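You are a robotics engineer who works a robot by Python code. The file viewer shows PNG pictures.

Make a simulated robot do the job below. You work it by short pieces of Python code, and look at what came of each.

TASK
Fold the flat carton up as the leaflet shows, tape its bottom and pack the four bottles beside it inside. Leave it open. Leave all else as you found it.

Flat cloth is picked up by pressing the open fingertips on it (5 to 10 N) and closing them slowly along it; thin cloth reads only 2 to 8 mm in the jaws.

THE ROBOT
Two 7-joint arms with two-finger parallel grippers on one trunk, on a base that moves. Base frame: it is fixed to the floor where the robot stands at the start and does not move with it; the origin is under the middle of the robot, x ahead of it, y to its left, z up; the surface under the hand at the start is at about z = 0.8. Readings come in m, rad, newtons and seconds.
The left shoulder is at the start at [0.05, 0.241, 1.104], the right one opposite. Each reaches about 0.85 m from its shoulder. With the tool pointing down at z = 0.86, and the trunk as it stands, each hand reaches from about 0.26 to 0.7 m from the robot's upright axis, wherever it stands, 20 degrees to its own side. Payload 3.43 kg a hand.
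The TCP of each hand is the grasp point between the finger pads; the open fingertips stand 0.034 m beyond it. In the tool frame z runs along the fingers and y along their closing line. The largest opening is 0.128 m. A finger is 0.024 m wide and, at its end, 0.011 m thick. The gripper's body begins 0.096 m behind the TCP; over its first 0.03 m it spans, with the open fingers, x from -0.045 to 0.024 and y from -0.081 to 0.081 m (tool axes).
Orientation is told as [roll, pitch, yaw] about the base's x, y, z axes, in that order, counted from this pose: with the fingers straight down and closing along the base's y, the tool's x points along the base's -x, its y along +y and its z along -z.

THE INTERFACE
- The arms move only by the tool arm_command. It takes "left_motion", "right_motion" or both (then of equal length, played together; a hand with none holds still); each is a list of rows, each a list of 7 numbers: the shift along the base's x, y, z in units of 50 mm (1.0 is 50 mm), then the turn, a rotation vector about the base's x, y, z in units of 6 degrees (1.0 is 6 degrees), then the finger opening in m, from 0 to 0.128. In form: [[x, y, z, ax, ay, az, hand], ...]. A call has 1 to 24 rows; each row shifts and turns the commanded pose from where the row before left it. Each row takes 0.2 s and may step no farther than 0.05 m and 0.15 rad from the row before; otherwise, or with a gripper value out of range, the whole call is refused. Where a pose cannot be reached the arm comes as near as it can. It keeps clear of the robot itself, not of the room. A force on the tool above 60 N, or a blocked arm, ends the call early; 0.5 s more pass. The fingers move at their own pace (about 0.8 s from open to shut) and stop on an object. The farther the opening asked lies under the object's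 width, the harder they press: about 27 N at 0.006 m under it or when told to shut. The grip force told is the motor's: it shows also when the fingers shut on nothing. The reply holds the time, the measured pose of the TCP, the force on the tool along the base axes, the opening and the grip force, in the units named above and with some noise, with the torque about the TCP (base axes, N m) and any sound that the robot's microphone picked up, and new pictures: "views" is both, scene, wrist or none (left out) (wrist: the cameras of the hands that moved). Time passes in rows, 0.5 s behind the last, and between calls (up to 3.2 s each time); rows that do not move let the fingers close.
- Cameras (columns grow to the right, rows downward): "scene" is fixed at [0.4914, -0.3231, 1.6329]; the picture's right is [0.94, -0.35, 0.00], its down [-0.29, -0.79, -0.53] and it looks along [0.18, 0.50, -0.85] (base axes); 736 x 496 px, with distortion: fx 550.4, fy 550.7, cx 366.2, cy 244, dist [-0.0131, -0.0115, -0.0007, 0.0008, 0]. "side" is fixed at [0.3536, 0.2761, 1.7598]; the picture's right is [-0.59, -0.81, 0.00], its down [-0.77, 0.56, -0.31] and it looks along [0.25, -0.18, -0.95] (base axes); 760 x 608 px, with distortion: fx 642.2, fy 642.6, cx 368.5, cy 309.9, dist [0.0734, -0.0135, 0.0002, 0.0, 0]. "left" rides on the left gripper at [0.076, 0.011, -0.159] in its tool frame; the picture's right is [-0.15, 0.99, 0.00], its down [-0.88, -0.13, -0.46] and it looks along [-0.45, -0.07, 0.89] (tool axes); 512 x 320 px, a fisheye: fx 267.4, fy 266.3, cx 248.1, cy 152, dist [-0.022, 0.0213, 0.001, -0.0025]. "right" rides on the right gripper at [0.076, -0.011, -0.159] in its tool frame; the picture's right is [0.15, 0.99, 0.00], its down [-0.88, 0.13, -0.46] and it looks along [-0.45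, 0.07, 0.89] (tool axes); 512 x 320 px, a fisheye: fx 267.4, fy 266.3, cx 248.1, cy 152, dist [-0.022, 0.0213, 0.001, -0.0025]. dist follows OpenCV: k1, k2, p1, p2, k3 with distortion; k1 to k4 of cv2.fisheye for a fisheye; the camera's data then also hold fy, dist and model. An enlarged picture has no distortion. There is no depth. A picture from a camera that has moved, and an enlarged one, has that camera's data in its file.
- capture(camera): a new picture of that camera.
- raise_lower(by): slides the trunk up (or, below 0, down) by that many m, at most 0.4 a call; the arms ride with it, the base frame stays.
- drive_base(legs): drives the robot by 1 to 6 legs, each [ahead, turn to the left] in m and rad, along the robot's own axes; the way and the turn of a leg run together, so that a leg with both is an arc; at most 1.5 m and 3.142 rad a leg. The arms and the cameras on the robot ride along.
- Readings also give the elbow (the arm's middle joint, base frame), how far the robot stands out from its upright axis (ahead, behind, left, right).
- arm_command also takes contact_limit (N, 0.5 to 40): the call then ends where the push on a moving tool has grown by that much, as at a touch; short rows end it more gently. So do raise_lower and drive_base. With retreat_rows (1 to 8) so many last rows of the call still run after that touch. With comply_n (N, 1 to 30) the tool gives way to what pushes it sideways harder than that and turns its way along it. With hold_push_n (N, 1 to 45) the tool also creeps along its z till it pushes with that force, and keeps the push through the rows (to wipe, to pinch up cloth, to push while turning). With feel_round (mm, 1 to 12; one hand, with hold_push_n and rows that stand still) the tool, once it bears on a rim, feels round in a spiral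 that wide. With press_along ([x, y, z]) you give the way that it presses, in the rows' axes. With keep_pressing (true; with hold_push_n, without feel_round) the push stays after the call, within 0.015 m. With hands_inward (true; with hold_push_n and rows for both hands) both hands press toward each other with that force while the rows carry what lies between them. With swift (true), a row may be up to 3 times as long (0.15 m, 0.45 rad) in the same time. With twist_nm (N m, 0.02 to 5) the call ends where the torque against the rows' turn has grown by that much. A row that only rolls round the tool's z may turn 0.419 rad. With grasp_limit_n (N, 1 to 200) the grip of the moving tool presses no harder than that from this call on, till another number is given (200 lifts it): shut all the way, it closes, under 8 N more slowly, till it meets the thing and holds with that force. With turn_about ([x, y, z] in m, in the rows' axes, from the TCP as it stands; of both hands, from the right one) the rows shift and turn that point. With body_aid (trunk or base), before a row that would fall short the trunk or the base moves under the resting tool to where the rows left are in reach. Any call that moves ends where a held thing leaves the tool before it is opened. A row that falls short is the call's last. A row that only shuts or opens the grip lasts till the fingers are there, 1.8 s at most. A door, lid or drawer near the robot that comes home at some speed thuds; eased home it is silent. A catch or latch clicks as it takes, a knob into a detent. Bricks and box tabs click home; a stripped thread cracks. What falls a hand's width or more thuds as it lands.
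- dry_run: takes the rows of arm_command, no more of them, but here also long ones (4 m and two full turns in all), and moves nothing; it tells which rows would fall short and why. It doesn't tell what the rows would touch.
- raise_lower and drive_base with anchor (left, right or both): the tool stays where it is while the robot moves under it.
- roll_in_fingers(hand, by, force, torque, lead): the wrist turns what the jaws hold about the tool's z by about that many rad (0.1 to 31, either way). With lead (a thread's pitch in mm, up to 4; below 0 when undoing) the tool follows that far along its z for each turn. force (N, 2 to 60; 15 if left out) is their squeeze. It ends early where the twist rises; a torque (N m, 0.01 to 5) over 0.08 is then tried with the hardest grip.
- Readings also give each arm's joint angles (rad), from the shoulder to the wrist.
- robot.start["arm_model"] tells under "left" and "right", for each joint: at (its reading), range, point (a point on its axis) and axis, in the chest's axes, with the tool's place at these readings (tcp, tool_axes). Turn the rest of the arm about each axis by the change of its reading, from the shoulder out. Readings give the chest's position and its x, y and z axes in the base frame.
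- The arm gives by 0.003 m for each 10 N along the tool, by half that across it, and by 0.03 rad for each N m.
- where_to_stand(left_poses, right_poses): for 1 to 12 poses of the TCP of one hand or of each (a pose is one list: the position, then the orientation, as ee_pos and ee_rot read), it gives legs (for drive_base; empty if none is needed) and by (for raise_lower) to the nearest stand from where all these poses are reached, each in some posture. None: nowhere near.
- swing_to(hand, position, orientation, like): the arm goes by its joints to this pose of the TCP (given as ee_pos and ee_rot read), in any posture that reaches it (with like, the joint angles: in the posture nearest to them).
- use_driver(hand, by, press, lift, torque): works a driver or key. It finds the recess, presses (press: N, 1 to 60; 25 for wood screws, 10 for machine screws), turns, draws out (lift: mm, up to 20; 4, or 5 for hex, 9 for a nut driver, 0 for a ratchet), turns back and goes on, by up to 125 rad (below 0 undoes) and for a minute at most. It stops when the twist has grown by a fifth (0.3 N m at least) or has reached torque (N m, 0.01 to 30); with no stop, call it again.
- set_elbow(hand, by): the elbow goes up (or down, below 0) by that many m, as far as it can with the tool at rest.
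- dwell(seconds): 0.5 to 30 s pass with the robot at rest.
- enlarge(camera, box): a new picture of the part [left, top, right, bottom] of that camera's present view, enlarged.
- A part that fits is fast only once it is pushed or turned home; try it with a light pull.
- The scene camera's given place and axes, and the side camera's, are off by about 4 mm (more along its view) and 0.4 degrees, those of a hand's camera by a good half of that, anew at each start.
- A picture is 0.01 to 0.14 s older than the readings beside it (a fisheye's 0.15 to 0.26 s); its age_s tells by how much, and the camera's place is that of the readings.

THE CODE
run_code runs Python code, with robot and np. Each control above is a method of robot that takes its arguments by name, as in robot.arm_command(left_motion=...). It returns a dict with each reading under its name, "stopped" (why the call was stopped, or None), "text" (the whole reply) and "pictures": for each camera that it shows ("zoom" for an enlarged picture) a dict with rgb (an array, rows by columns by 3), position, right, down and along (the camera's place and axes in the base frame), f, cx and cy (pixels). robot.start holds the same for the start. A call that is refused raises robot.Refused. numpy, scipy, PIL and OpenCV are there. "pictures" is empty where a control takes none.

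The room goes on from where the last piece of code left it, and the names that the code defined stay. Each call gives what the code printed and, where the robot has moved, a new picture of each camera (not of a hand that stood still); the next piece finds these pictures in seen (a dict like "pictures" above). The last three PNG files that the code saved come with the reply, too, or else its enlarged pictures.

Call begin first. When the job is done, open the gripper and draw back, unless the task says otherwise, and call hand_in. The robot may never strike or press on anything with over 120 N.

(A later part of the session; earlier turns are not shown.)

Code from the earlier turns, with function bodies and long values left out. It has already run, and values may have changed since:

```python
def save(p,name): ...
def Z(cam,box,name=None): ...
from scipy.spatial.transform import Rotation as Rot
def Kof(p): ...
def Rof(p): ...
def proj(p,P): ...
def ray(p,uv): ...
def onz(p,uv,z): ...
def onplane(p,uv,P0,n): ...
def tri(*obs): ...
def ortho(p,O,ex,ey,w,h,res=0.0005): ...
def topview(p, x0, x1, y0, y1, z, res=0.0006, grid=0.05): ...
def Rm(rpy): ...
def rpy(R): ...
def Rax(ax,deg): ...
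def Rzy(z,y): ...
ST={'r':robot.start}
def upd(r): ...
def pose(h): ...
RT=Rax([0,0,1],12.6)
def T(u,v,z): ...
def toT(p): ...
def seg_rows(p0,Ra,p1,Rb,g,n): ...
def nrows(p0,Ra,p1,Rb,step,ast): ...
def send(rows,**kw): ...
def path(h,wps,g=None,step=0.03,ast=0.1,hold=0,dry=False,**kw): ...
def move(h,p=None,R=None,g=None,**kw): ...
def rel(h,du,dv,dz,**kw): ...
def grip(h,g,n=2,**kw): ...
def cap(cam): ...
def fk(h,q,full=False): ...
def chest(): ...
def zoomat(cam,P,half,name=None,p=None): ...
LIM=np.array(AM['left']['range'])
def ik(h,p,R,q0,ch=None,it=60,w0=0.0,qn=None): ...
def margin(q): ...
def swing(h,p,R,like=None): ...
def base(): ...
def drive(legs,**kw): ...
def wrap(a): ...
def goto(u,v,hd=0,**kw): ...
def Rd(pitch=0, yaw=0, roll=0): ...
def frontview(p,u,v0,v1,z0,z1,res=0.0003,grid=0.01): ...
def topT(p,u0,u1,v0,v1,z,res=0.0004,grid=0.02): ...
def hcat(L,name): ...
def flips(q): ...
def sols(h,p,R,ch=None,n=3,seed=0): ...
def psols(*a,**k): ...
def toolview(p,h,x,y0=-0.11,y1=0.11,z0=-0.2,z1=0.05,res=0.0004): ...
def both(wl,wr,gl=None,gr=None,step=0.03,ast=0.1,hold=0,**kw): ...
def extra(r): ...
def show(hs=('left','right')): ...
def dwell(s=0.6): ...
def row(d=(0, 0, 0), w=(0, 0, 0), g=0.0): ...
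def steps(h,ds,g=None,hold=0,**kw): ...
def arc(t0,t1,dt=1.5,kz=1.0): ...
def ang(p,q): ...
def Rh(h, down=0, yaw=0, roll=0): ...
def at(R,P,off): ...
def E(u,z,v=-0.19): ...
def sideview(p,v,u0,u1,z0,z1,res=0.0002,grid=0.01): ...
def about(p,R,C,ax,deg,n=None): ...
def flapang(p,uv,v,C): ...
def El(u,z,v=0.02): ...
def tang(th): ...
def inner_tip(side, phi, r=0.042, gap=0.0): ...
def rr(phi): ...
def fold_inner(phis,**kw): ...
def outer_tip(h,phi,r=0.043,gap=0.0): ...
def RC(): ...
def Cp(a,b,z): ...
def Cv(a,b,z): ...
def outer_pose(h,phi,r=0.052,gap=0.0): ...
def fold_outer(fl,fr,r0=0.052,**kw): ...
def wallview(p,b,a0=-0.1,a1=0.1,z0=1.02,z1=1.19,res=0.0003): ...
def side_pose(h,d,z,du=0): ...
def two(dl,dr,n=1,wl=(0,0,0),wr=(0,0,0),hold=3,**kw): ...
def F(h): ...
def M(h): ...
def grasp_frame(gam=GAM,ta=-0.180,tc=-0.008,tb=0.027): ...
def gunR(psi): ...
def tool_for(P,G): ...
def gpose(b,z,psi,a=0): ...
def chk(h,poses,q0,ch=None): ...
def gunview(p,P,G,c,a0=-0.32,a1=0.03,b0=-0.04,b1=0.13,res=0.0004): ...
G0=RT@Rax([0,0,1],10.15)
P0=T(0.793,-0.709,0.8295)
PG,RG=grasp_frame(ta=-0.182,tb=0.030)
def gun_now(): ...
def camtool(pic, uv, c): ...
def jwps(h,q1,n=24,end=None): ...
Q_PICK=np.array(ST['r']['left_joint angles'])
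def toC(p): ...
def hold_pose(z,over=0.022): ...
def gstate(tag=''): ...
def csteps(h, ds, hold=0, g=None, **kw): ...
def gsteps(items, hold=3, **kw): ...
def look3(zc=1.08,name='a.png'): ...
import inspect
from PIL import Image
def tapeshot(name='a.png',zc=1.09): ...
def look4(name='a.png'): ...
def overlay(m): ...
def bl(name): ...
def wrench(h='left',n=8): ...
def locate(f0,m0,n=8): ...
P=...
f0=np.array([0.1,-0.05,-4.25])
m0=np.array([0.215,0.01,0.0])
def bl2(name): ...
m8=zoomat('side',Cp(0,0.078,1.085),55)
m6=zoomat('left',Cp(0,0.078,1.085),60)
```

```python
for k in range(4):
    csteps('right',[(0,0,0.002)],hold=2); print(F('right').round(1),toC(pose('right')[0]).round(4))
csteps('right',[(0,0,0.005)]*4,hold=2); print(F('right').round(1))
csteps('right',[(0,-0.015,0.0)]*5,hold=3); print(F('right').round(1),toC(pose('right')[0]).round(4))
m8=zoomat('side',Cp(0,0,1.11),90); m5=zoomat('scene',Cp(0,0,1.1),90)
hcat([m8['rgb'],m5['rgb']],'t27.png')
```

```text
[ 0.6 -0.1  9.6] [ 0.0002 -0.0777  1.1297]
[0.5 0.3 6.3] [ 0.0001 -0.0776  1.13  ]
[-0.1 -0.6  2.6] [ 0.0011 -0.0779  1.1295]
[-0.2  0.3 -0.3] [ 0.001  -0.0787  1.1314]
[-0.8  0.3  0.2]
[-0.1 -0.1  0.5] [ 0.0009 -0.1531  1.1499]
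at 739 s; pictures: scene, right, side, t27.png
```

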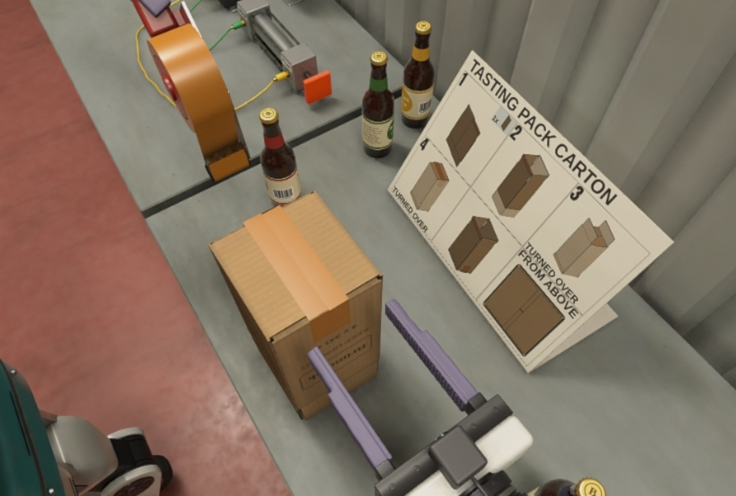

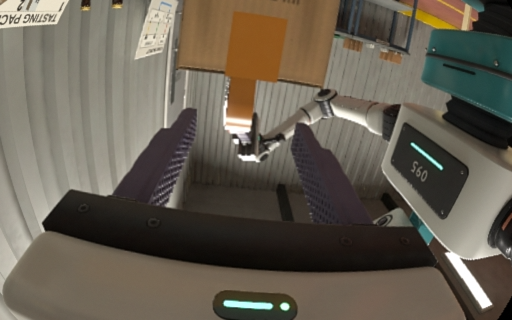

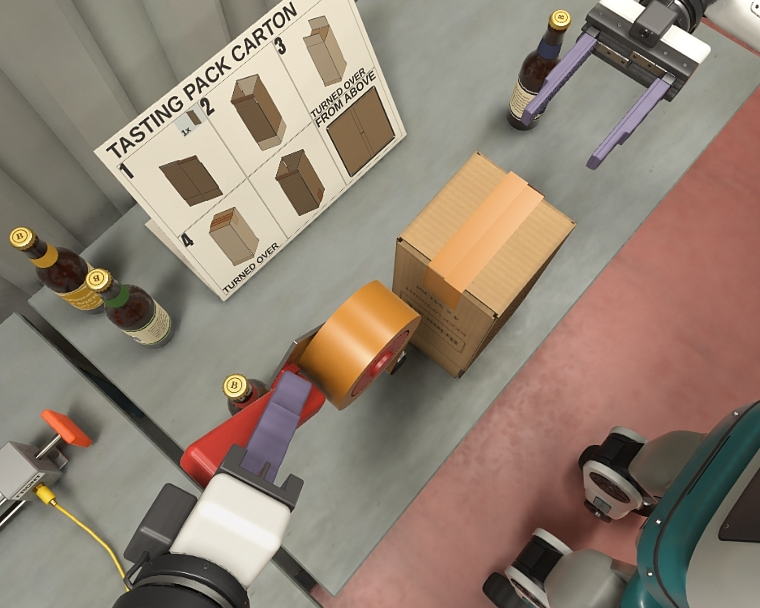

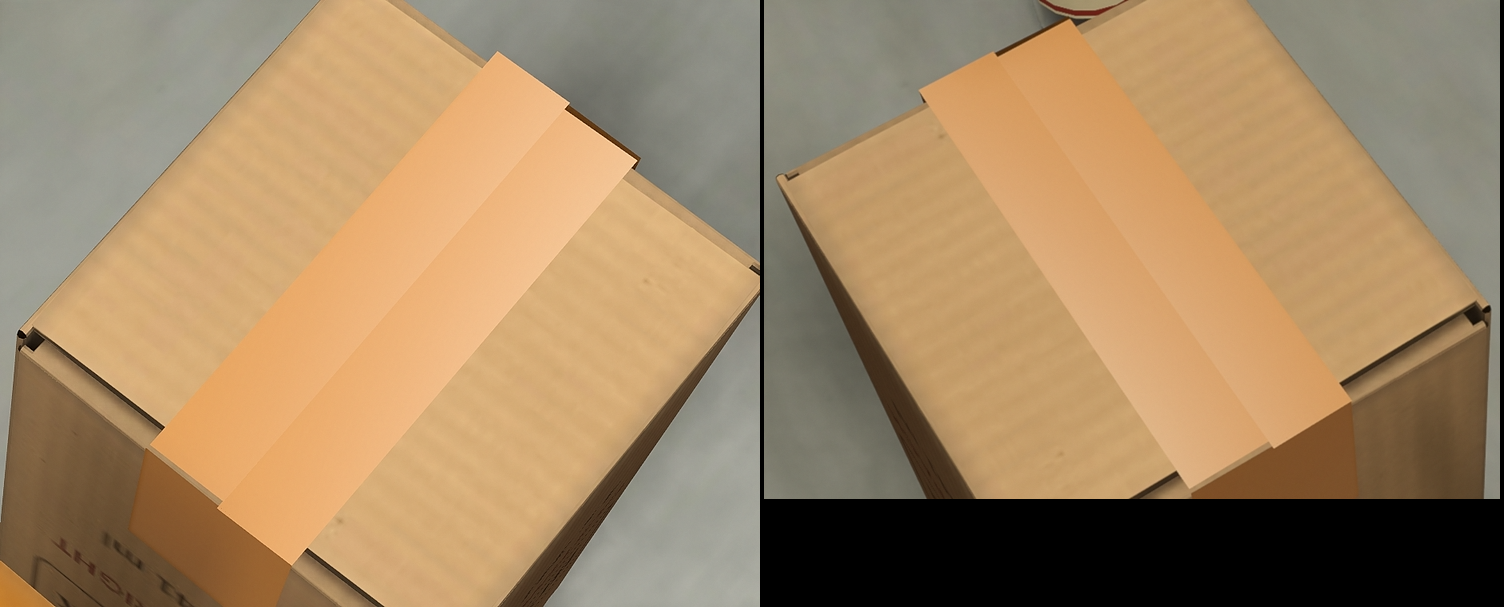

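```python
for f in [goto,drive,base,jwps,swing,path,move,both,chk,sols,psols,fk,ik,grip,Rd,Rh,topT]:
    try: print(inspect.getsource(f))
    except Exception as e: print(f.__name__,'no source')
r=ST['r']; print(np.round(r['left_joint angles'],2),np.round(r['right_joint angles'],2),r['trunk travel left (down, up)'],r['stands out'],base())
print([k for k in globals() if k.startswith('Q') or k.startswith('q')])
```

```text
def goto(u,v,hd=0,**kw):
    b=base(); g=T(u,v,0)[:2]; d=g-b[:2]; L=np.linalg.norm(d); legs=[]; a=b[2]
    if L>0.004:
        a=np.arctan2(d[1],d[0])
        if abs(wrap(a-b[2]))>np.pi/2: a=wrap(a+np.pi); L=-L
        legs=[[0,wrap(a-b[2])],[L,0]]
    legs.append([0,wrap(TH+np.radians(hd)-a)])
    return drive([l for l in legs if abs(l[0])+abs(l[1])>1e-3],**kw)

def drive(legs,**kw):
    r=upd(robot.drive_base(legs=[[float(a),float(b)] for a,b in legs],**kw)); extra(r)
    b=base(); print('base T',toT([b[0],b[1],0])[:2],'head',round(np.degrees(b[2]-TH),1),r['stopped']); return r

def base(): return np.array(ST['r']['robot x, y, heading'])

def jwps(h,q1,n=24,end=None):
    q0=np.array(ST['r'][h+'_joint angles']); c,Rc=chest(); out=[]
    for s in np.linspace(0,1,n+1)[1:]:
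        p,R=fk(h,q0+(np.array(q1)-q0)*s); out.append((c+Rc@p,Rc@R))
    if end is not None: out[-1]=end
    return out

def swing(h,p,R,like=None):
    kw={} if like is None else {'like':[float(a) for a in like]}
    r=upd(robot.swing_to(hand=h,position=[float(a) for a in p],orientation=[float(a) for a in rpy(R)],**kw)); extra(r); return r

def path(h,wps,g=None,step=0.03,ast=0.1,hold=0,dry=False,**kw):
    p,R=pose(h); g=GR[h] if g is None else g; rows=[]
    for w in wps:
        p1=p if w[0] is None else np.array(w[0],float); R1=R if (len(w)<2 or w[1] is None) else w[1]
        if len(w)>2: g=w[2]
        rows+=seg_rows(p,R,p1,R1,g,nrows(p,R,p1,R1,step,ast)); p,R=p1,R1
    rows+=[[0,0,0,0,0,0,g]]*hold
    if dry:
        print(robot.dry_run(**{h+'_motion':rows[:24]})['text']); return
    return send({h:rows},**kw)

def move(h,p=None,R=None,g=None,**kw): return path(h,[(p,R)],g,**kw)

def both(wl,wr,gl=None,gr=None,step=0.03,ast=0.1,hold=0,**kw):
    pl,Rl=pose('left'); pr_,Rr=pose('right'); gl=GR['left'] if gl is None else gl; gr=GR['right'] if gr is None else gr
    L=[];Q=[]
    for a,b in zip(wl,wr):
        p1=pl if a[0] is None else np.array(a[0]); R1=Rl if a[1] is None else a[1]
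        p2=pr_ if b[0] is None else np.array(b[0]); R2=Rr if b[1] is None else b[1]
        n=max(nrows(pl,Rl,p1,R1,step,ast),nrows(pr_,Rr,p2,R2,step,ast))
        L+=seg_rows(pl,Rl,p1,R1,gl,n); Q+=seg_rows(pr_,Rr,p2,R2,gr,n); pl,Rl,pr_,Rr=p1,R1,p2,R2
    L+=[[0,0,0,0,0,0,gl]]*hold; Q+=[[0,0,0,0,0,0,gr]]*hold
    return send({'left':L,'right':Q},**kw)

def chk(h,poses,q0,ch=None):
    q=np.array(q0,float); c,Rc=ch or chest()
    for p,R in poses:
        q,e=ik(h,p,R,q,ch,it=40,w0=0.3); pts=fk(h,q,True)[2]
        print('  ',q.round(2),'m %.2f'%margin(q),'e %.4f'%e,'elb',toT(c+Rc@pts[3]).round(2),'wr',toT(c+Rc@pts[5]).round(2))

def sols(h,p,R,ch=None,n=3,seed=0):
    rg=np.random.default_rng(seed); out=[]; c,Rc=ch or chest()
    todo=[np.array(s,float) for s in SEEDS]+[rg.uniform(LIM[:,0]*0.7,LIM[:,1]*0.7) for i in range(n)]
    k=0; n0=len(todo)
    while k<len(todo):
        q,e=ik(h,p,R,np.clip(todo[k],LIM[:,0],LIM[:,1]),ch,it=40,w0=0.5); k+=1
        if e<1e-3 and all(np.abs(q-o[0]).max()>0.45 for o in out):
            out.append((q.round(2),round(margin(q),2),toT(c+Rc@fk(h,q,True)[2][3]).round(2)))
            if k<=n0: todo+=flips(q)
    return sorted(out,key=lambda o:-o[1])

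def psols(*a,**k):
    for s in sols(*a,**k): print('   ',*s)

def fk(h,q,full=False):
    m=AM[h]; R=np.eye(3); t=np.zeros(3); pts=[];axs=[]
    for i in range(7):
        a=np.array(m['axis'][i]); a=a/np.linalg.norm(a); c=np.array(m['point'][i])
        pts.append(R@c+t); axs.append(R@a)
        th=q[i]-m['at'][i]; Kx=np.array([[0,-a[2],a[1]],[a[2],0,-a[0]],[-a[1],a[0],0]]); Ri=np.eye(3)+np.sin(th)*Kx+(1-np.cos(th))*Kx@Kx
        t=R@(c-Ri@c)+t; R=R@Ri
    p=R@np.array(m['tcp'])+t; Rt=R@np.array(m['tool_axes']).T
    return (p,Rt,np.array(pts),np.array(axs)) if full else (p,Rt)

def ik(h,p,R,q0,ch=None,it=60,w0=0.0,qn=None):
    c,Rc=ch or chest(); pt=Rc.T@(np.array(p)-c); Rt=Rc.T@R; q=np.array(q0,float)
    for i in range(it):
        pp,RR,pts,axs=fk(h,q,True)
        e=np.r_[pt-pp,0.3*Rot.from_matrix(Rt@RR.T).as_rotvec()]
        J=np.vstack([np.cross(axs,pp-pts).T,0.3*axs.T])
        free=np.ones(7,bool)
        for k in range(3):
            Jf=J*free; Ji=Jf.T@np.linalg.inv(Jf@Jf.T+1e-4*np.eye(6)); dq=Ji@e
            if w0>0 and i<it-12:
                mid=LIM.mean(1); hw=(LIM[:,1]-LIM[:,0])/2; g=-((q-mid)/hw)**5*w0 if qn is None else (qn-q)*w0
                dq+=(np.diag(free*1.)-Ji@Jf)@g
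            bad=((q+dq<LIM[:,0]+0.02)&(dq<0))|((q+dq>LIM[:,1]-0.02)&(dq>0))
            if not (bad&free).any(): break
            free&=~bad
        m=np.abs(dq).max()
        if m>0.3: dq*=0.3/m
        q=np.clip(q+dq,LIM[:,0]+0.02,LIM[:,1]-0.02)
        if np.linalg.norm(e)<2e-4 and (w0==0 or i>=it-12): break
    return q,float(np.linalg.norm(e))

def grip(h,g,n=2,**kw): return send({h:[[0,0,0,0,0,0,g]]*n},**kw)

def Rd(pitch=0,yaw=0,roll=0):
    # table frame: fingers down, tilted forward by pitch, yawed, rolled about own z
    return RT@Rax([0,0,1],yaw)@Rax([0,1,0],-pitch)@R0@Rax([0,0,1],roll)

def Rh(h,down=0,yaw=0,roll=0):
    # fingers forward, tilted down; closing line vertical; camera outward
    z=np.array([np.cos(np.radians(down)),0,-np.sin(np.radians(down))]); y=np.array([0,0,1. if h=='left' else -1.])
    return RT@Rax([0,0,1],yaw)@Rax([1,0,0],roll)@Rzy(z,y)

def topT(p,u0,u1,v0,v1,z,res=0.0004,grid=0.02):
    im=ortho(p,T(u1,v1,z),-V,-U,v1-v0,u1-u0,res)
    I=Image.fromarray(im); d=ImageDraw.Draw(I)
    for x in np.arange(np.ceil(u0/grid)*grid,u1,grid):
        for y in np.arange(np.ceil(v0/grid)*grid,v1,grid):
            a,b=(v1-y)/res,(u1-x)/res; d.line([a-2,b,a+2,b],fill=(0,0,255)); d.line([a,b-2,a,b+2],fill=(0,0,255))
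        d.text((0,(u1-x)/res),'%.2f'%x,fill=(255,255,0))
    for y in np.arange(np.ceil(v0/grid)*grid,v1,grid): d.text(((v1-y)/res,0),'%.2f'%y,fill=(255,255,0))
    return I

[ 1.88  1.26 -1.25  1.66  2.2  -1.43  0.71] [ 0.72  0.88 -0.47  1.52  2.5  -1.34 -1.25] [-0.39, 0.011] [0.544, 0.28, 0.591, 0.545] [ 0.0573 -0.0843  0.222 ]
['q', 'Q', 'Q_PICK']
at 739 s; pictures: none, as the robot has not moved
```

```python
gsteps([(0,0.0,0.01,-1.5)]*4,hold=1); gstate()
drive([[-0.5,0]])
b=toT([*base()[:2],0])
pr=T(b[0]+0.38,b[1]-0.30,1.15); 
print(toT(pose('right')[0]))
for R in (Rd(60,60,180),Rd(45,30,0),Rd(45,30,180)):
    print('--'); psols('right',pr,R)
c,Rc=chest(); p,R=fk('left',Q_PICK); print('pick pose',toT(c+Rc@p)-[b[0],b[1],0])
w=jwps('left',Q_PICK,8)
for p,R in w:
    G=R@RG.T; P=p-G@PG; print((toT(p)-[b[0],b[1],0]).round(2),(toT(P)-[b[0],b[1],0]).round(2))
```

```text
roller [0.0042 0.1737 1.1488] psi 39.6 tilt -0.0 F [ 0.6 -0.4  0.1] M [ 0.32  0.   -0.04] w 0.0219 | R [-0.2  0.5  0.2] [ 0.0009 -0.1529  1.1499]
base T [-0.4579 -0.0971] head 0.5 None
[ 0.0192 -0.2738  1.1481]
--
    [ 1.6   1.85 -1.42  2.13  2.45 -0.99  2.2 ] 0.39 [-0.47 -0.64  1.22]
    [-0.36  1.16  0.83  2.13  2.11 -1.31  2.49] 0.39 [-0.43 -0.63  1.11]
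    [ 1.13  1.89 -1.06  2.13 -0.53  0.91 -1.09] 0.39 [-0.47 -0.64  1.26]
    [-0.29  1.13  0.79  2.13 -1.06  1.34 -0.63] 0.39 [-0.42 -0.62  1.1 ]
--
    [-0.26  1.28  0.87  2.42  1.66 -1.41  0.21] 0.09 [-0.41 -0.64  1.14]
    [-0.22  1.27  0.84  2.42 -1.48  1.42 -2.93] 0.07 [-0.41 -0.64  1.14]
    [-1.12  1.36  1.61  2.42 -1.39  1.18 -2.97] 0.03 [-0.45 -0.64  1.2 ]
--
    [ 1.43  1.83 -1.01  2.42 -1.33  1.04  0.14] 0.09 [-0.46 -0.64  1.24]
    [-0.19  1.26  0.81  2.42 -1.49  1.43  0.21] 0.09 [-0.41 -0.64  1.14]
    [ 0.54  2.34 -0.48  2.42  2.42 -0.47  2.79] 0.09 [-0.5  -0.57  1.41]
    [-0.17  1.25  0.8   2.42  1.65 -1.44 -2.93] 0.07 [-0.4  -0.64  1.13]
    [ 1.76  1.79 -1.3   2.42  1.77 -1.12 -2.98] 0.02 [-0.45 -0.64  1.21]
pick pose [0.6724 0.1724 1.1003]
[0.52 0.27 1.28] [0.55 0.21 1.07]
[0.56 0.28 1.23] [0.61 0.28 1.02]
[0.59 0.28 1.19] [0.68 0.33 1.  ]
[0.62 0.28 1.16] [0.74 0.36 1.01]
[0.64 0.26 1.14] [0.8  0.36 1.03]
[0.66 0.24 1.12] [0.85 0.33 1.05]
[0.67 0.21 1.11] [0.88 0.26 1.08]
[0.67 0.17 1.1 ] [0.89 0.18 1.1 ]
at 743 s; pictures: scene, right, left, side
```

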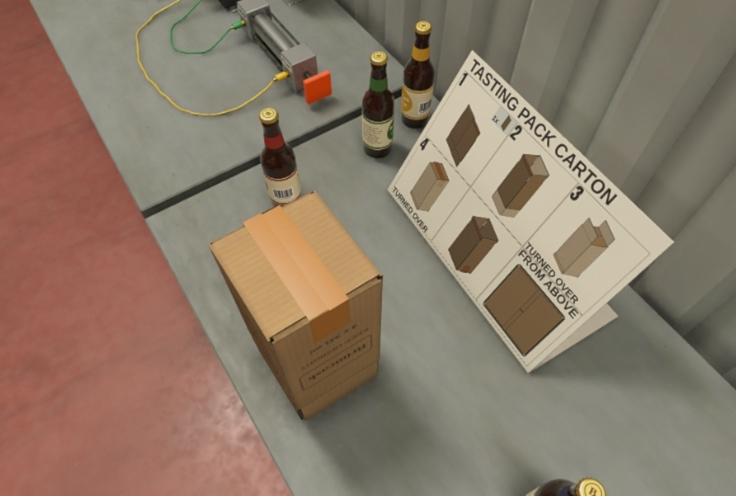

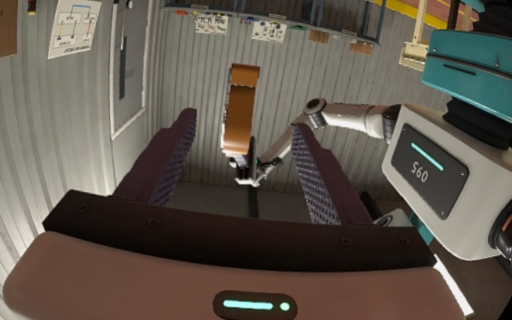

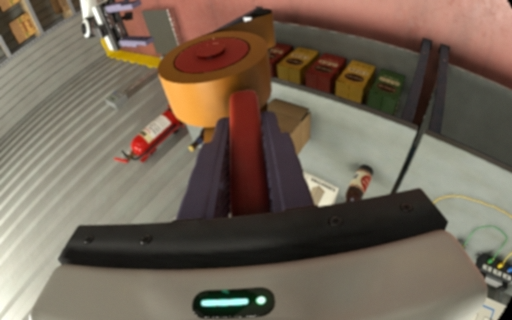

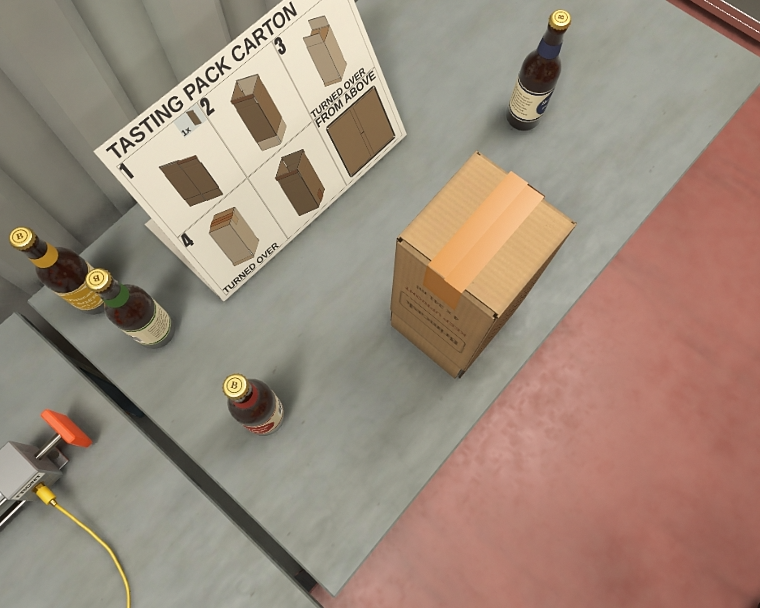

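```python
steps('right',[(-0.02,-0.01,0.01)]*4,hold=1)
goto(-0.48,-0.875,0)
w=jwps('left',Q_PICK,24)
path('left',w,dry=True,step=0.05,ast=0.15)
```

```text
base T [-0.4732 -0.8701] head 1.1 None
every row is in reach
at 757 s; pictures: scene, right, left, side
```

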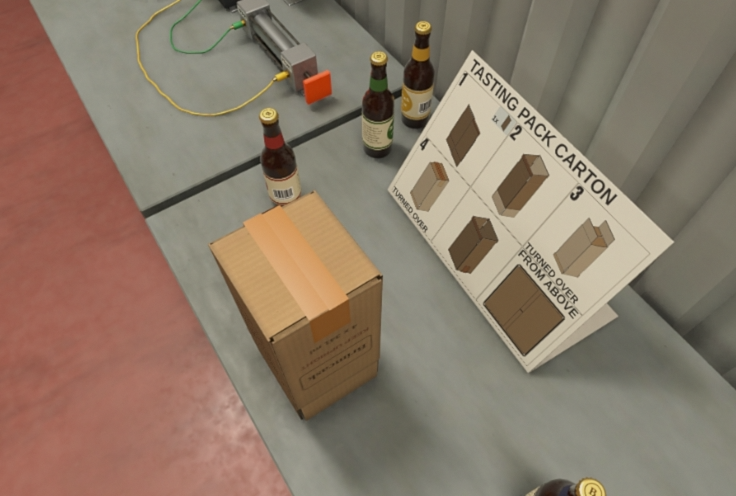

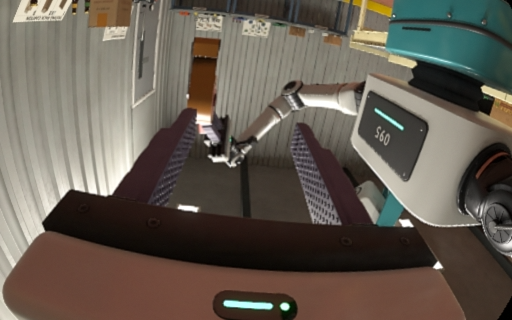

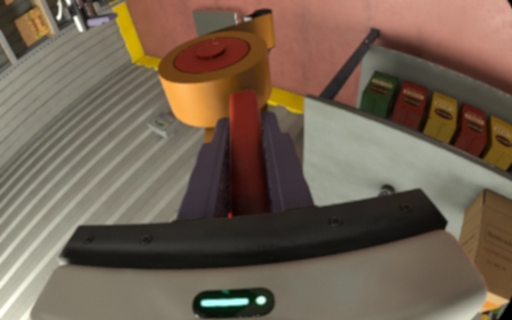

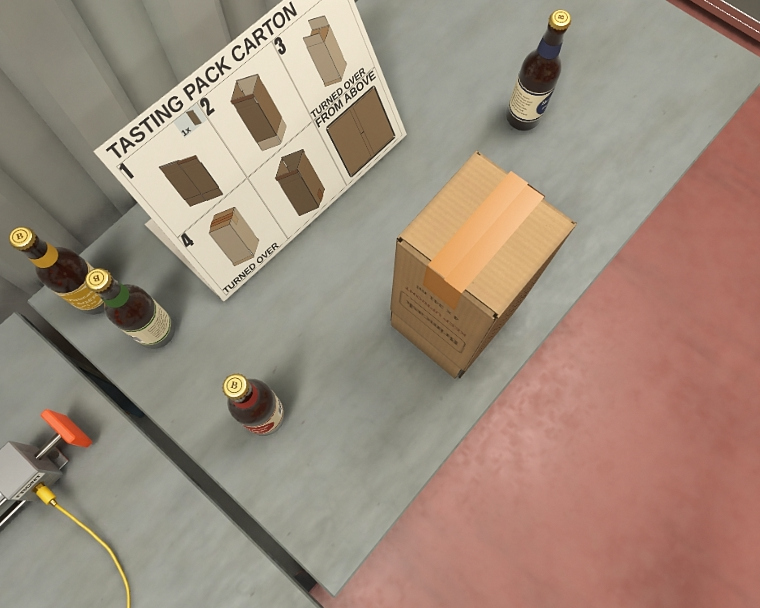

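```python
path('left',w,step=0.05,ast=0.15,hold=2)
print(np.round(ST['r']['left_joint angles'],2),ST['r']['left_grip_width'])
P,G=gun_now(); print(toT(P).round(3),(RT.T@G).round(2)); print((RT.T@G0).round(2),toT(P0))
r=upd(robot.raise_lower(by=-0.11)); P,G=gun_now(); print(toT(P).round(3),chest()[0],toT(pose('right')[0]))
```

```text
[ 1.87  0.5  -2.06  1.75  0.47 -1.24 -1.28] 0.0219
[ 0.412 -0.681  1.096] [[ 0.98 -0.2   0.  ]
 [ 0.2   0.98  0.  ]
 [-0.   -0.    1.  ]]
[[ 0.98 -0.18  0.  ]
 [ 0.18  0.98  0.  ]
 [ 0.    0.    1.  ]] [ 0.793  -0.709   0.8295]
[ 0.411 -0.682  0.986] [-0.2728 -0.9548  1.1097] [-0.0752 -1.0868  1.0807]
at 768 s; pictures: scene, right, left, side
```

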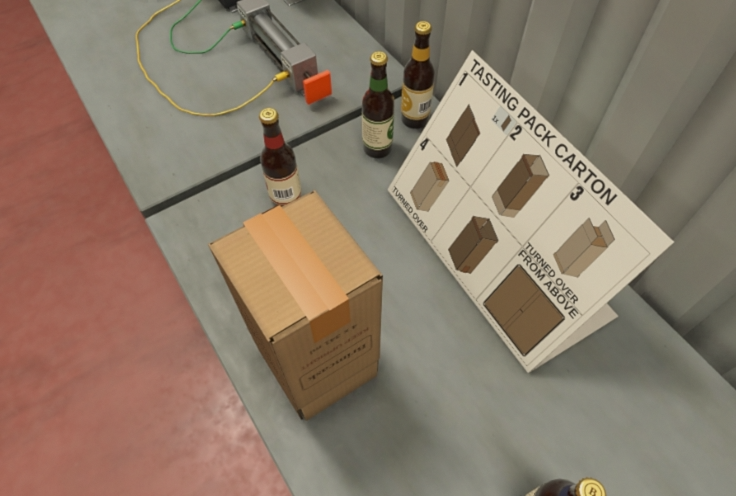

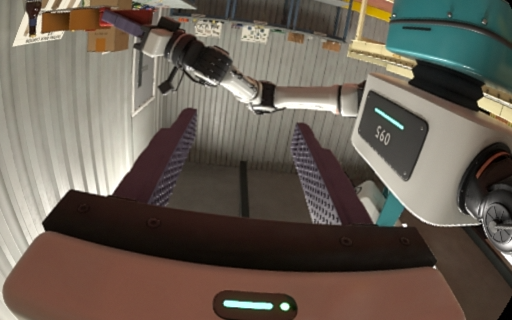

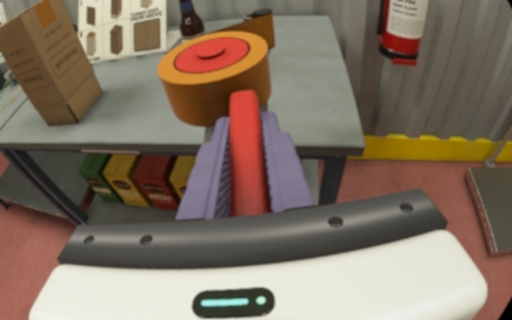

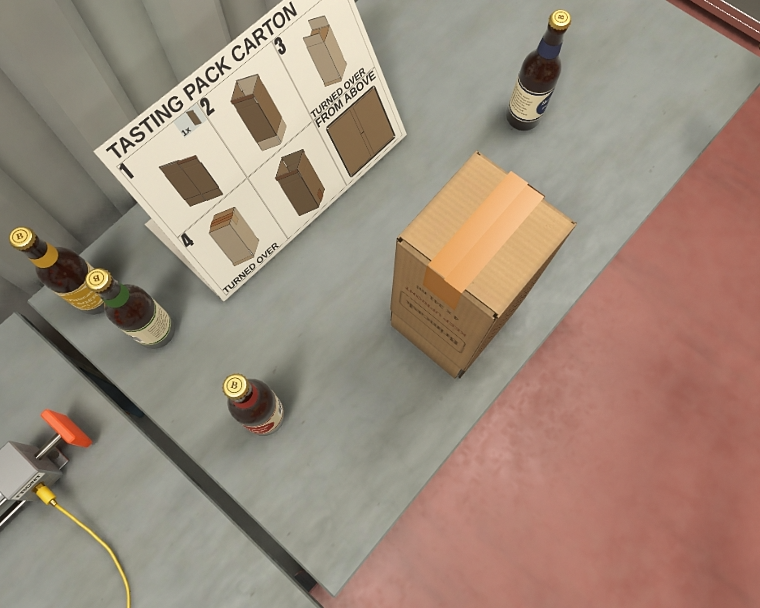

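```python
drive([[0,-0.017],[0.313,0]])
p,R=tool_for(np.array(P0)+[0,0,0.03],G0)
path('left',[(p,R)],dry=True)
path('left',[(p,R)],step=0.015,hold=3)
P,G=gun_now(); print(toT(P).round(4),F('left').round(1),np.round(ST['r']['left_joint angles'],2),toT(ST['r']['left_elbow']))
```

```text
base T [-0.1672 -0.8777] head -0.1 None
every row is in reach
[ 0.7914 -0.7094  0.8592] [-0.1 -0.4 -3.6] [ 1.57  0.3  -2.14  1.29  0.27 -1.02 -1.13] [ 0.1914 -0.5581  1.0976]
at 773 s; pictures: scene, right, left, side
```

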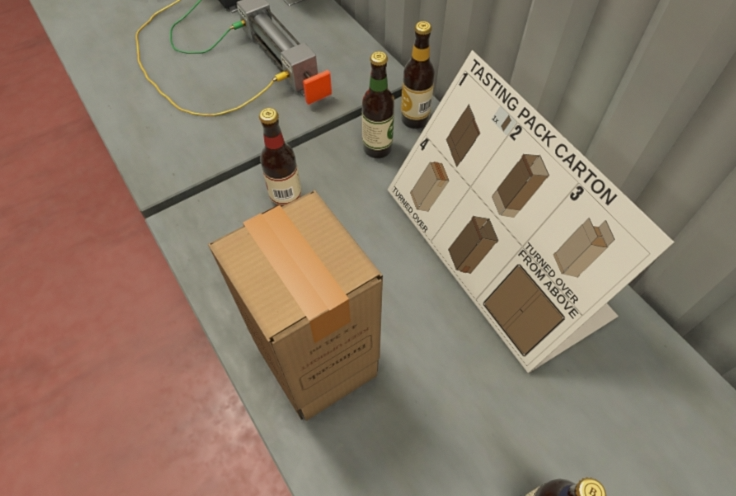

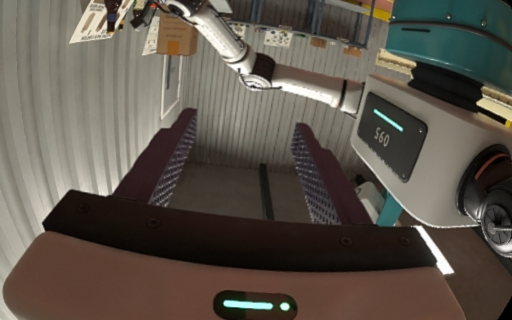

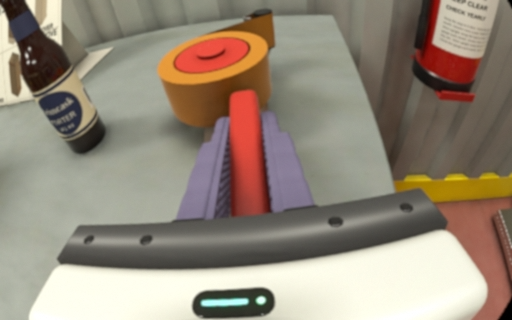

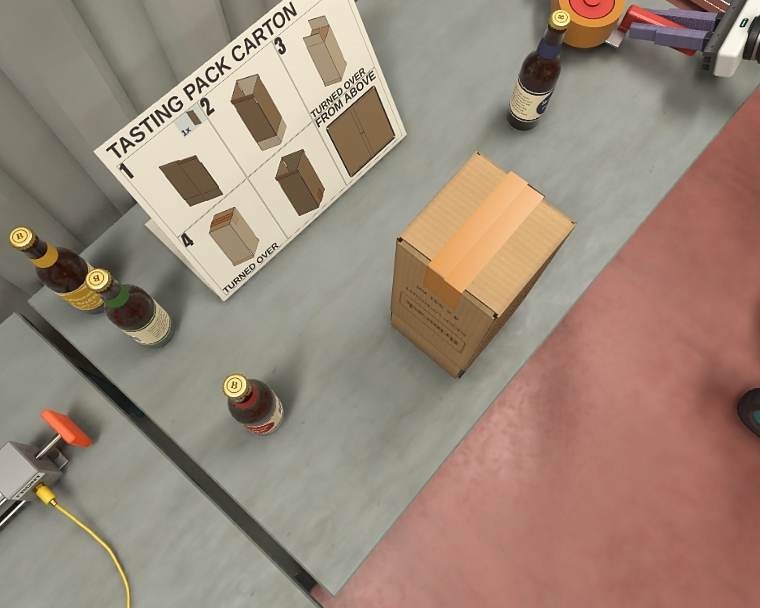

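```python
steps('left',[(0.0004,0,-0.005)]*4,hold=2)
for k in range(14):
    steps('left',[(0,0,-0.0015)],hold=3); f=F('left'); P,G=gun_now(); print(toT(P).round(4),f.round(1),M('left').round(2))
    if f[2]>-0.5: break
```

```text
[ 0.7932 -0.7089  0.8398] [-0.3  0.1 -3.8] [-0.14  0.38  0.02]
[ 0.7942 -0.7072  0.8367] [-1.  -0.3 -3.5] [-0.18  0.39  0.01]
[ 0.7937 -0.7088  0.8366] [ 0.1  0.1 -4.7] [-0.13  0.37  0.01]
[ 0.7938 -0.7088  0.8336] [ 0.2 -0.3 -4.6] [-0.13  0.4   0.02]
[ 0.7939 -0.7084  0.8325] [-0.5 -0.4 -3.8] [-0.16  0.39  0.  ]
[ 0.7925 -0.7089  0.8318] [-0.6  0.3 -3.5] [-0.16  0.37  0.  ]
[ 0.7941 -0.7094  0.8303] [-0.4  0.4 -4.6] [-0.13  0.41  0.  ]
[ 0.7946 -0.7079  0.8298] [-0.5  0.8 -3.6] [-0.11  0.33  0.03]
[ 0.7943 -0.7075  0.831 ] [0.6 1.5 1.8] [-0.01  0.18  0.02]
at 782 s; pictures: scene, left, side
```

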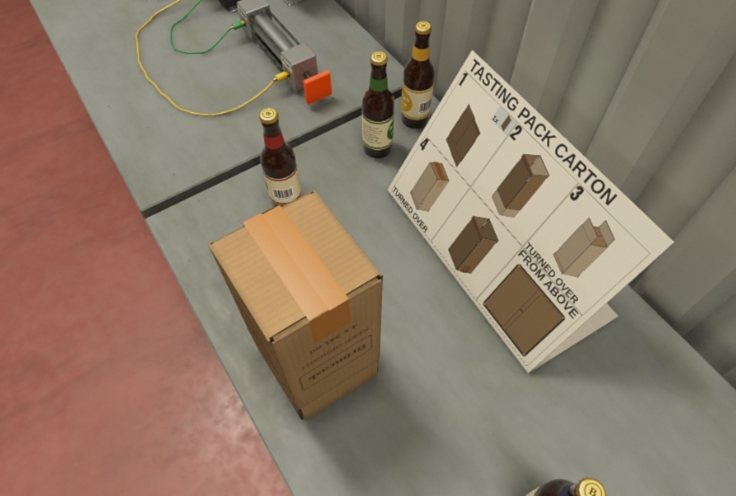

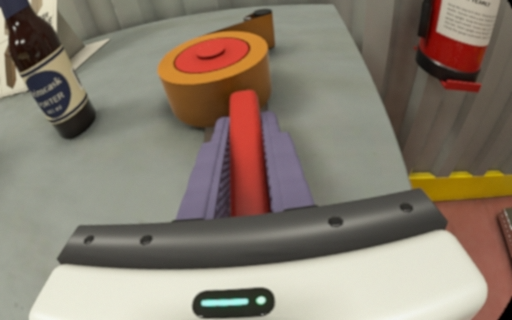

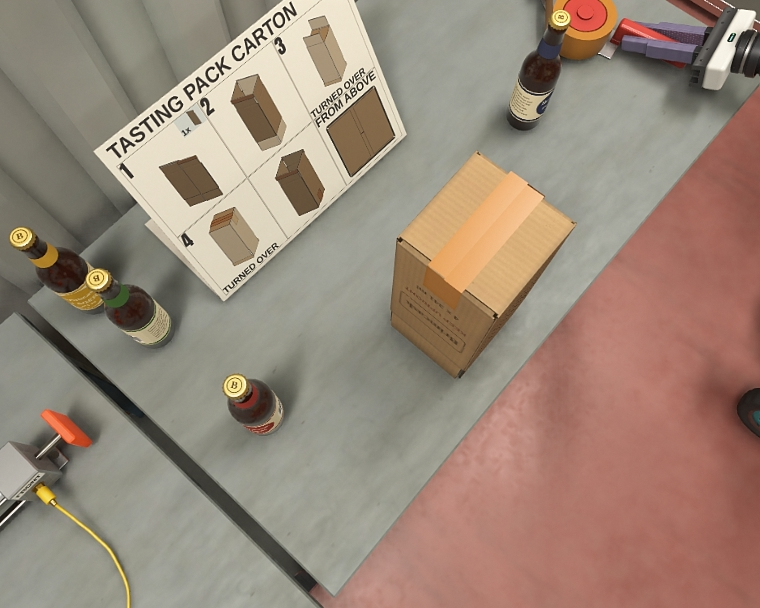

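```python
grip('left',0.035,3); grip('left',0.06,3); print(F('left').round(1))
steps('left',[(-0.004,-0.0007,0.006)]*3+[(-0.012,-0.002,0.016)]*8,hold=2); print(F('left').round(1),toT(pose('left')[0]))
a=robot.start['pictures']['side']['rgb']; b=cap('side')['rgb']
hcat([np.array(Image.fromarray(x[0:130,500:760]).resize((780,390))) for x in (a,b)],'t28.png')
```

```text
[0.9 0.3 0. ]
[-0.4 -0.9 -0.6] [ 0.4691 -0.7347  0.9758]
at 788 s; pictures: scene, left, side, t28.png
```

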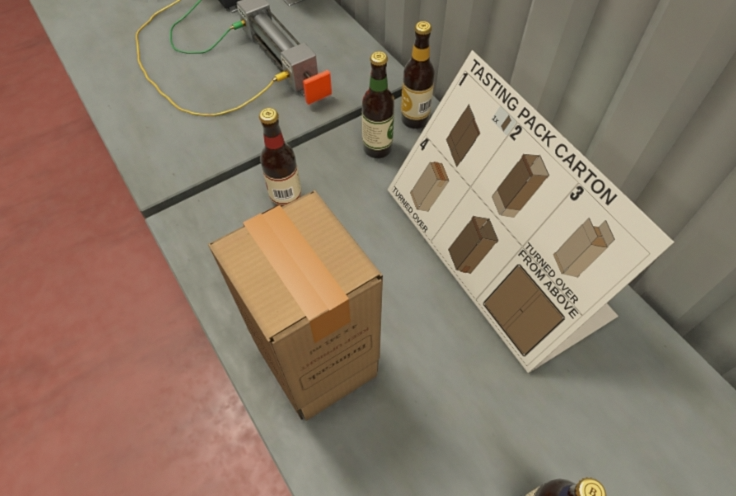

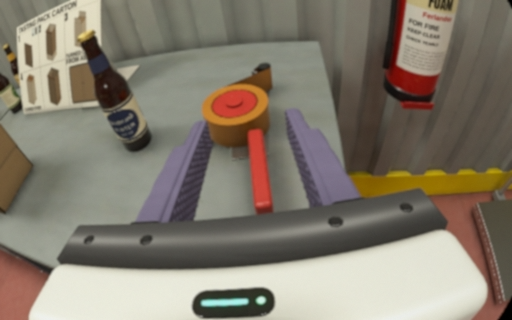

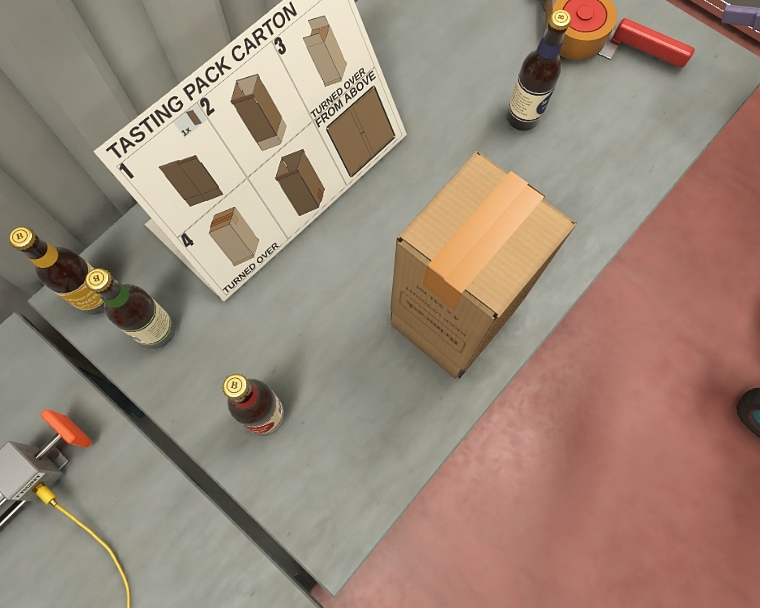

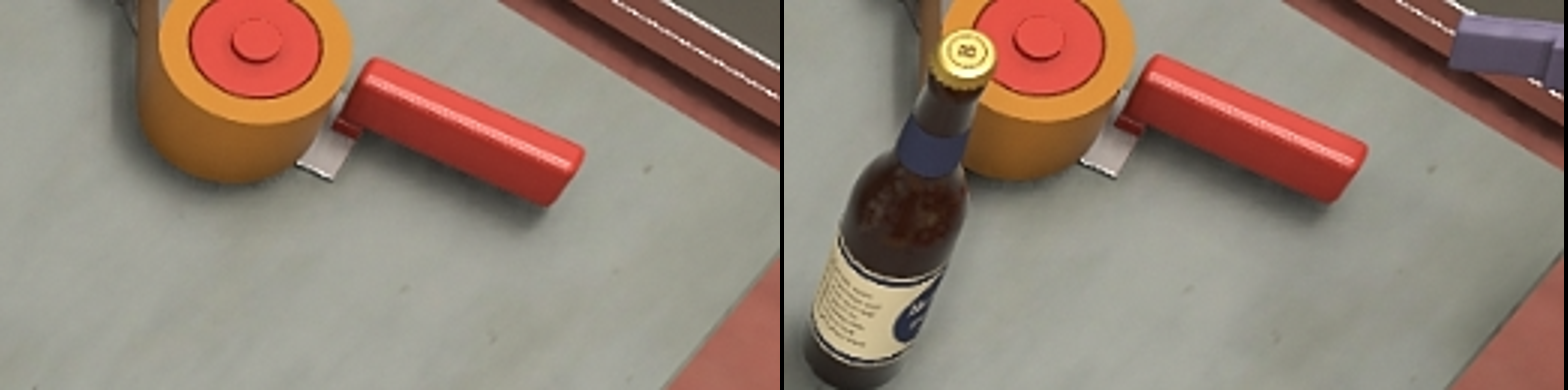

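```python
drive([[-0.28,0]])
r=upd(robot.raise_lower(by=0.11)); print(r['trunk travel left (down, up)'],chest()[0],base())
print(LIM.T)
c,Rc=chest(); b=base(); off=toT(c)-toT([b[0],b[1],0]); print('chest off',off,(RT.T@Rc).round(2))
def vch(u,v,hd=0,dz=0):
    Rz=Rax([0,0,1],hd); return (T(u,v,0)+RT@Rz@off+np.array([0,0,dz]),RT@Rz)
ch=vch(0,0,0,0.01)
print('shoulder',toT(ch[0]+ch[1]@fk('left',np.zeros(7),True)[2][1]))
import time; t0=time.time()
for tilt in (0,15,30):
  for (u,v) in ((0.38,0.1),(0.45,0.1),(0.45,0.25),(0.38,0.35)):
    for z in (1.39,):
        s=sols('left',T(u,v,z),Rd(tilt,0,0),ch=ch,n=1)
        print(tilt,u,v,z,s[0] if s else None)
print(time.time()-t0)
```

```text
base T [-0.4433 -0.8669] head -0.1 None
[-0.393, 0.008] [-0.2427 -0.9476  1.2224] [-0.244  -0.9428  0.219 ]
[[-1.1519 -0.4014 -2.5656  0.0349 -2.8623 -2.0071 -3.002 ]
 [ 2.9671  2.5656  2.5656  2.5133  2.8623  2.0071  3.002 ]]
chest off [ 0.0002 -0.005   1.2224] [[ 1.  0.  0.]
 [-0.  1. -0.]
 [-0.  0.  1.]]
shoulder [0.0502 0.2361 1.2324]
0 0.38 0.1 1.39 None
0 0.45 0.1 1.39 None
0 0.45 0.25 1.39 None
0 0.38 0.35 1.39 None
15 0.38 0.1 1.39 None
15 0.45 0.1 1.39 (array([ 2.49,  0.31, -1.69,  1.17, -1.02,  1.88, -2.23]), 0.12, array([0.23, 0.31, 1.47]))
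15 0.45 0.25 1.39 None
15 0.38 0.35 1.39 (array([-0.11,  2.33,  0.78,  1.45,  2.26, -1.87,  0.42]), 0.14, array([0.09, 0.45, 1.45]))
30 0.38 0.1 1.39 (array([ 2.57,  0.5 , -1.52,  1.66, -1.12,  1.8 , -1.91]), 0.21, array([0.2 , 0.37, 1.47]))
30 0.45 0.1 1.39 (array([ 2.49,  0.43, -1.59,  1.47, -1.22,  1.75, -2.07]), 0.26, array([0.23, 0.35, 1.46]))
30 0.45 0.25 1.39 (array([-0.34,  2.39,  1.1 ,  1.57,  2.07, -1.62,  0.72]), 0.17, array([0.14, 0.43, 1.46]))
30 0.38 0.35 1.39 (array([ 0.07,  2.19,  0.74,  1.69,  2.14, -1.68,  0.51]), 0.33, array([0.05, 0.48, 1.42]))
9.247544288635254
at 793 s; pictures: scene, right, left, side
```

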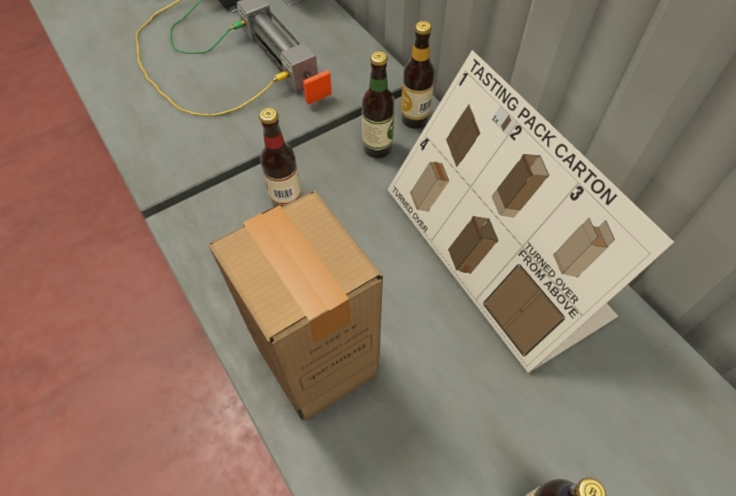

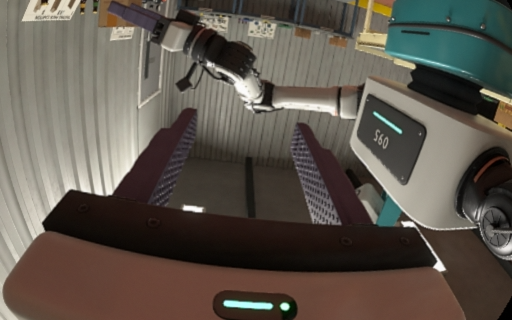

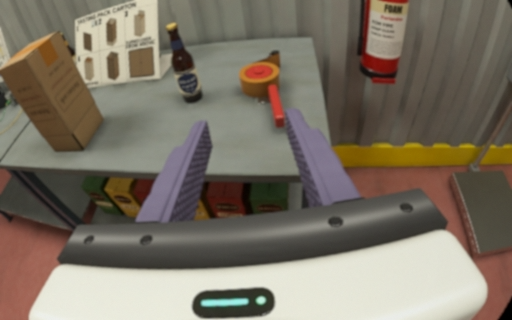

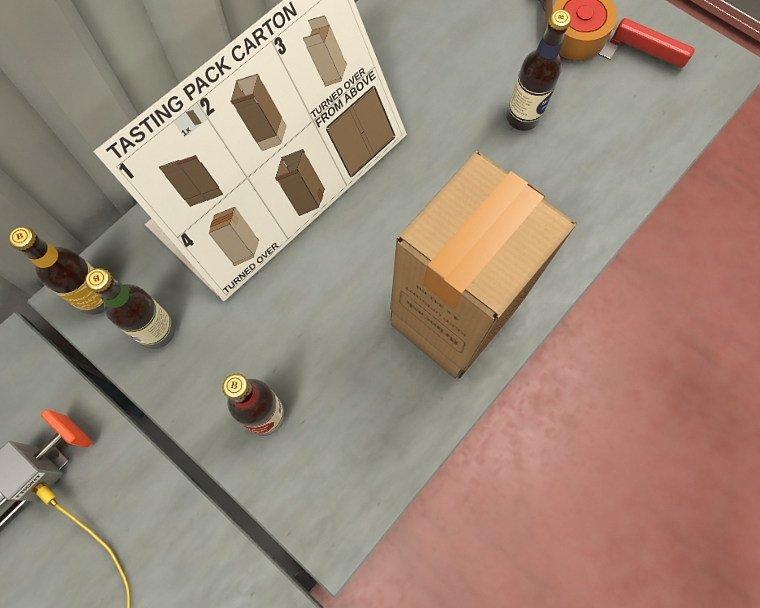

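```python
ch=vch(0.0,-0.125,0,0.0)
def flip_poses(h,n=6):
    p0,R0_=side_pose(h,0,0.99); out=[(p0,R0_)]
    s=1 if h=='left' else -1
    for k in range(n+1):
        a=180*k/n
        out.append((p0+T(0,0,0.085),Rot.from_rotvec(Cv(0,1,0)*np.radians(a)).as_matrix()@R0_))
    out.append((p0+T(-0.026,-0.03,-0.061),out[-1][1]))
    return out
for h in ('left','right'):
    ps=flip_poses(h); print(h,[ (RT.T@R[:,0]).round(1) for p,R in ps[1:8:3]])
    psols(h,*ps[0],ch=ch)
    chk(h,ps,[0.72,0.88,-0.47,1.52,2.5,-1.34,-1.25],ch)
print(np.round(ST['r']['left_joint angles'],2),np.round(ST['r']['right_joint angles'],2))
```

```text
left [array([-0.,  0., -1.]), array([-1., -0., -0.]), array([-0.,  0.,  1.])]
    [ 0.95  0.81 -1.32  1.22 -0.18  1.16  1.21] 0.85 [0.24 0.32 1.09]
    [ 0.64  0.66 -0.69  1.22 -0.68  1.28  1.48] 0.73 [0.21 0.29 1.03]
    [ 0.49  0.4  -0.2   1.22  2.01 -1.51 -1.47] 0.5 [0.2  0.23 0.98]
   [ 0.49  0.41 -0.21  1.22  2.02 -1.5  -1.48] m 0.50 e 0.0000 elb [0.2  0.23 0.98] wr [0.5  0.23 0.99]
   [ 0.55  0.43 -0.16  1.41  2.02 -1.48 -1.23] m 0.53 e 0.0000 elb [0.22 0.24 0.99] wr [0.5  0.23 1.08]
   [ 0.55  0.44 -0.16  1.41  2.03 -1.47 -0.71] m 0.53 e 0.0000 elb [0.21 0.24 0.99] wr [0.5  0.23 1.08]
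   [ 0.55  0.44 -0.17  1.41  2.03 -1.47 -0.19] m 0.54 e 0.0000 elb [0.21 0.24 0.99] wr [0.5  0.23 1.08]
   [ 0.55  0.44 -0.17  1.41  2.03 -1.47  0.34] m 0.54 e 0.0000 elb [0.21 0.24 0.99] wr [0.5  0.23 1.08]
   [ 0.55  0.44 -0.17  1.41  2.03 -1.47  0.86] m 0.54 e 0.0000 elb [0.21 0.24 0.99] wr [0.5  0.23 1.07]
   [ 0.55  0.45 -0.17  1.41  2.03 -1.47  1.38] m 0.54 e 0.0000 elb [0.21 0.24 0.99] wr [0.5  0.23 1.07]
   [ 0.56  0.47 -0.2   1.41  2.06 -1.45  1.89] m 0.56 e 0.0000 elb [0.21 0.25 1.  ] wr [0.5  0.23 1.07]
   [ 0.39  0.35 -0.24  1.2   1.98 -1.47  1.53] m 0.54 e 0.0000 elb [0.18 0.21 0.96] wr [0.48 0.2  0.93]
right [array([ 0., -0., -1.]), array([-1., -0., -0.]), array([-0., -0.,  1.])]
    [ 0.98  0.74 -1.33  1.17 -0.2   1.18  1.22] 0.83 [ 0.25 -0.57  1.09]
    [ 0.7   0.61 -0.75  1.17 -0.68  1.29  1.47] 0.71 [ 0.23 -0.54  1.03]
    [ 0.55  0.37 -0.25  1.17  2.01 -1.52 -1.49] 0.49 [ 0.22 -0.48  0.98]
   [ 0.55  0.37 -0.26  1.17  2.02 -1.51 -1.49] m 0.49 e 0.0000 elb [ 0.22 -0.48  0.98] wr [ 0.52 -0.46  0.99]
   [ 0.6   0.4  -0.21  1.36  2.02 -1.48 -1.25] m 0.52 e 0.0000 elb [ 0.23 -0.49  1.  ] wr [ 0.52 -0.46  1.08]
   [ 0.6   0.41 -0.22  1.36  2.02 -1.48 -0.73] m 0.53 e 0.0000 elb [ 0.23 -0.49  1.  ] wr [ 0.52 -0.46  1.08]
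   [ 0.6   0.41 -0.22  1.36  2.02 -1.48 -0.2 ] m 0.53 e 0.0000 elb [ 0.23 -0.49  1.  ] wr [ 0.52 -0.46  1.08]
   [ 0.6   0.41 -0.22  1.36  2.02 -1.48  0.32] m 0.53 e 0.0000 elb [ 0.23 -0.49  1.  ] wr [ 0.52 -0.46  1.08]
   [ 0.6   0.41 -0.22  1.36  2.02 -1.48  0.84] m 0.53 e 0.0000 elb [ 0.23 -0.49  1.  ] wr [ 0.52 -0.46  1.08]
   [ 0.6   0.41 -0.23  1.36  2.03 -1.47  1.37] m 0.53 e 0.0000 elb [ 0.23 -0.49  1.  ] wr [ 0.52 -0.46  1.07]
   [ 0.61  0.43 -0.25  1.36  2.06 -1.45  1.88] m 0.55 e 0.0000 elb [ 0.23 -0.5   1.  ] wr [ 0.52 -0.46  1.07]
   [ 0.46  0.4  -0.25  1.07  2.04 -1.58  1.48] m 0.43 e 0.0000 elb [ 0.19 -0.49  0.97] wr [ 0.49 -0.49  0.93]
[ 1.82  0.47 -2.05  1.88  0.42 -1.38 -1.2 ] [ 0.37  1.01 -0.05  1.8   2.55 -1.38 -1.12]
at 793 s; pictures: none, as the robot has not moved
```

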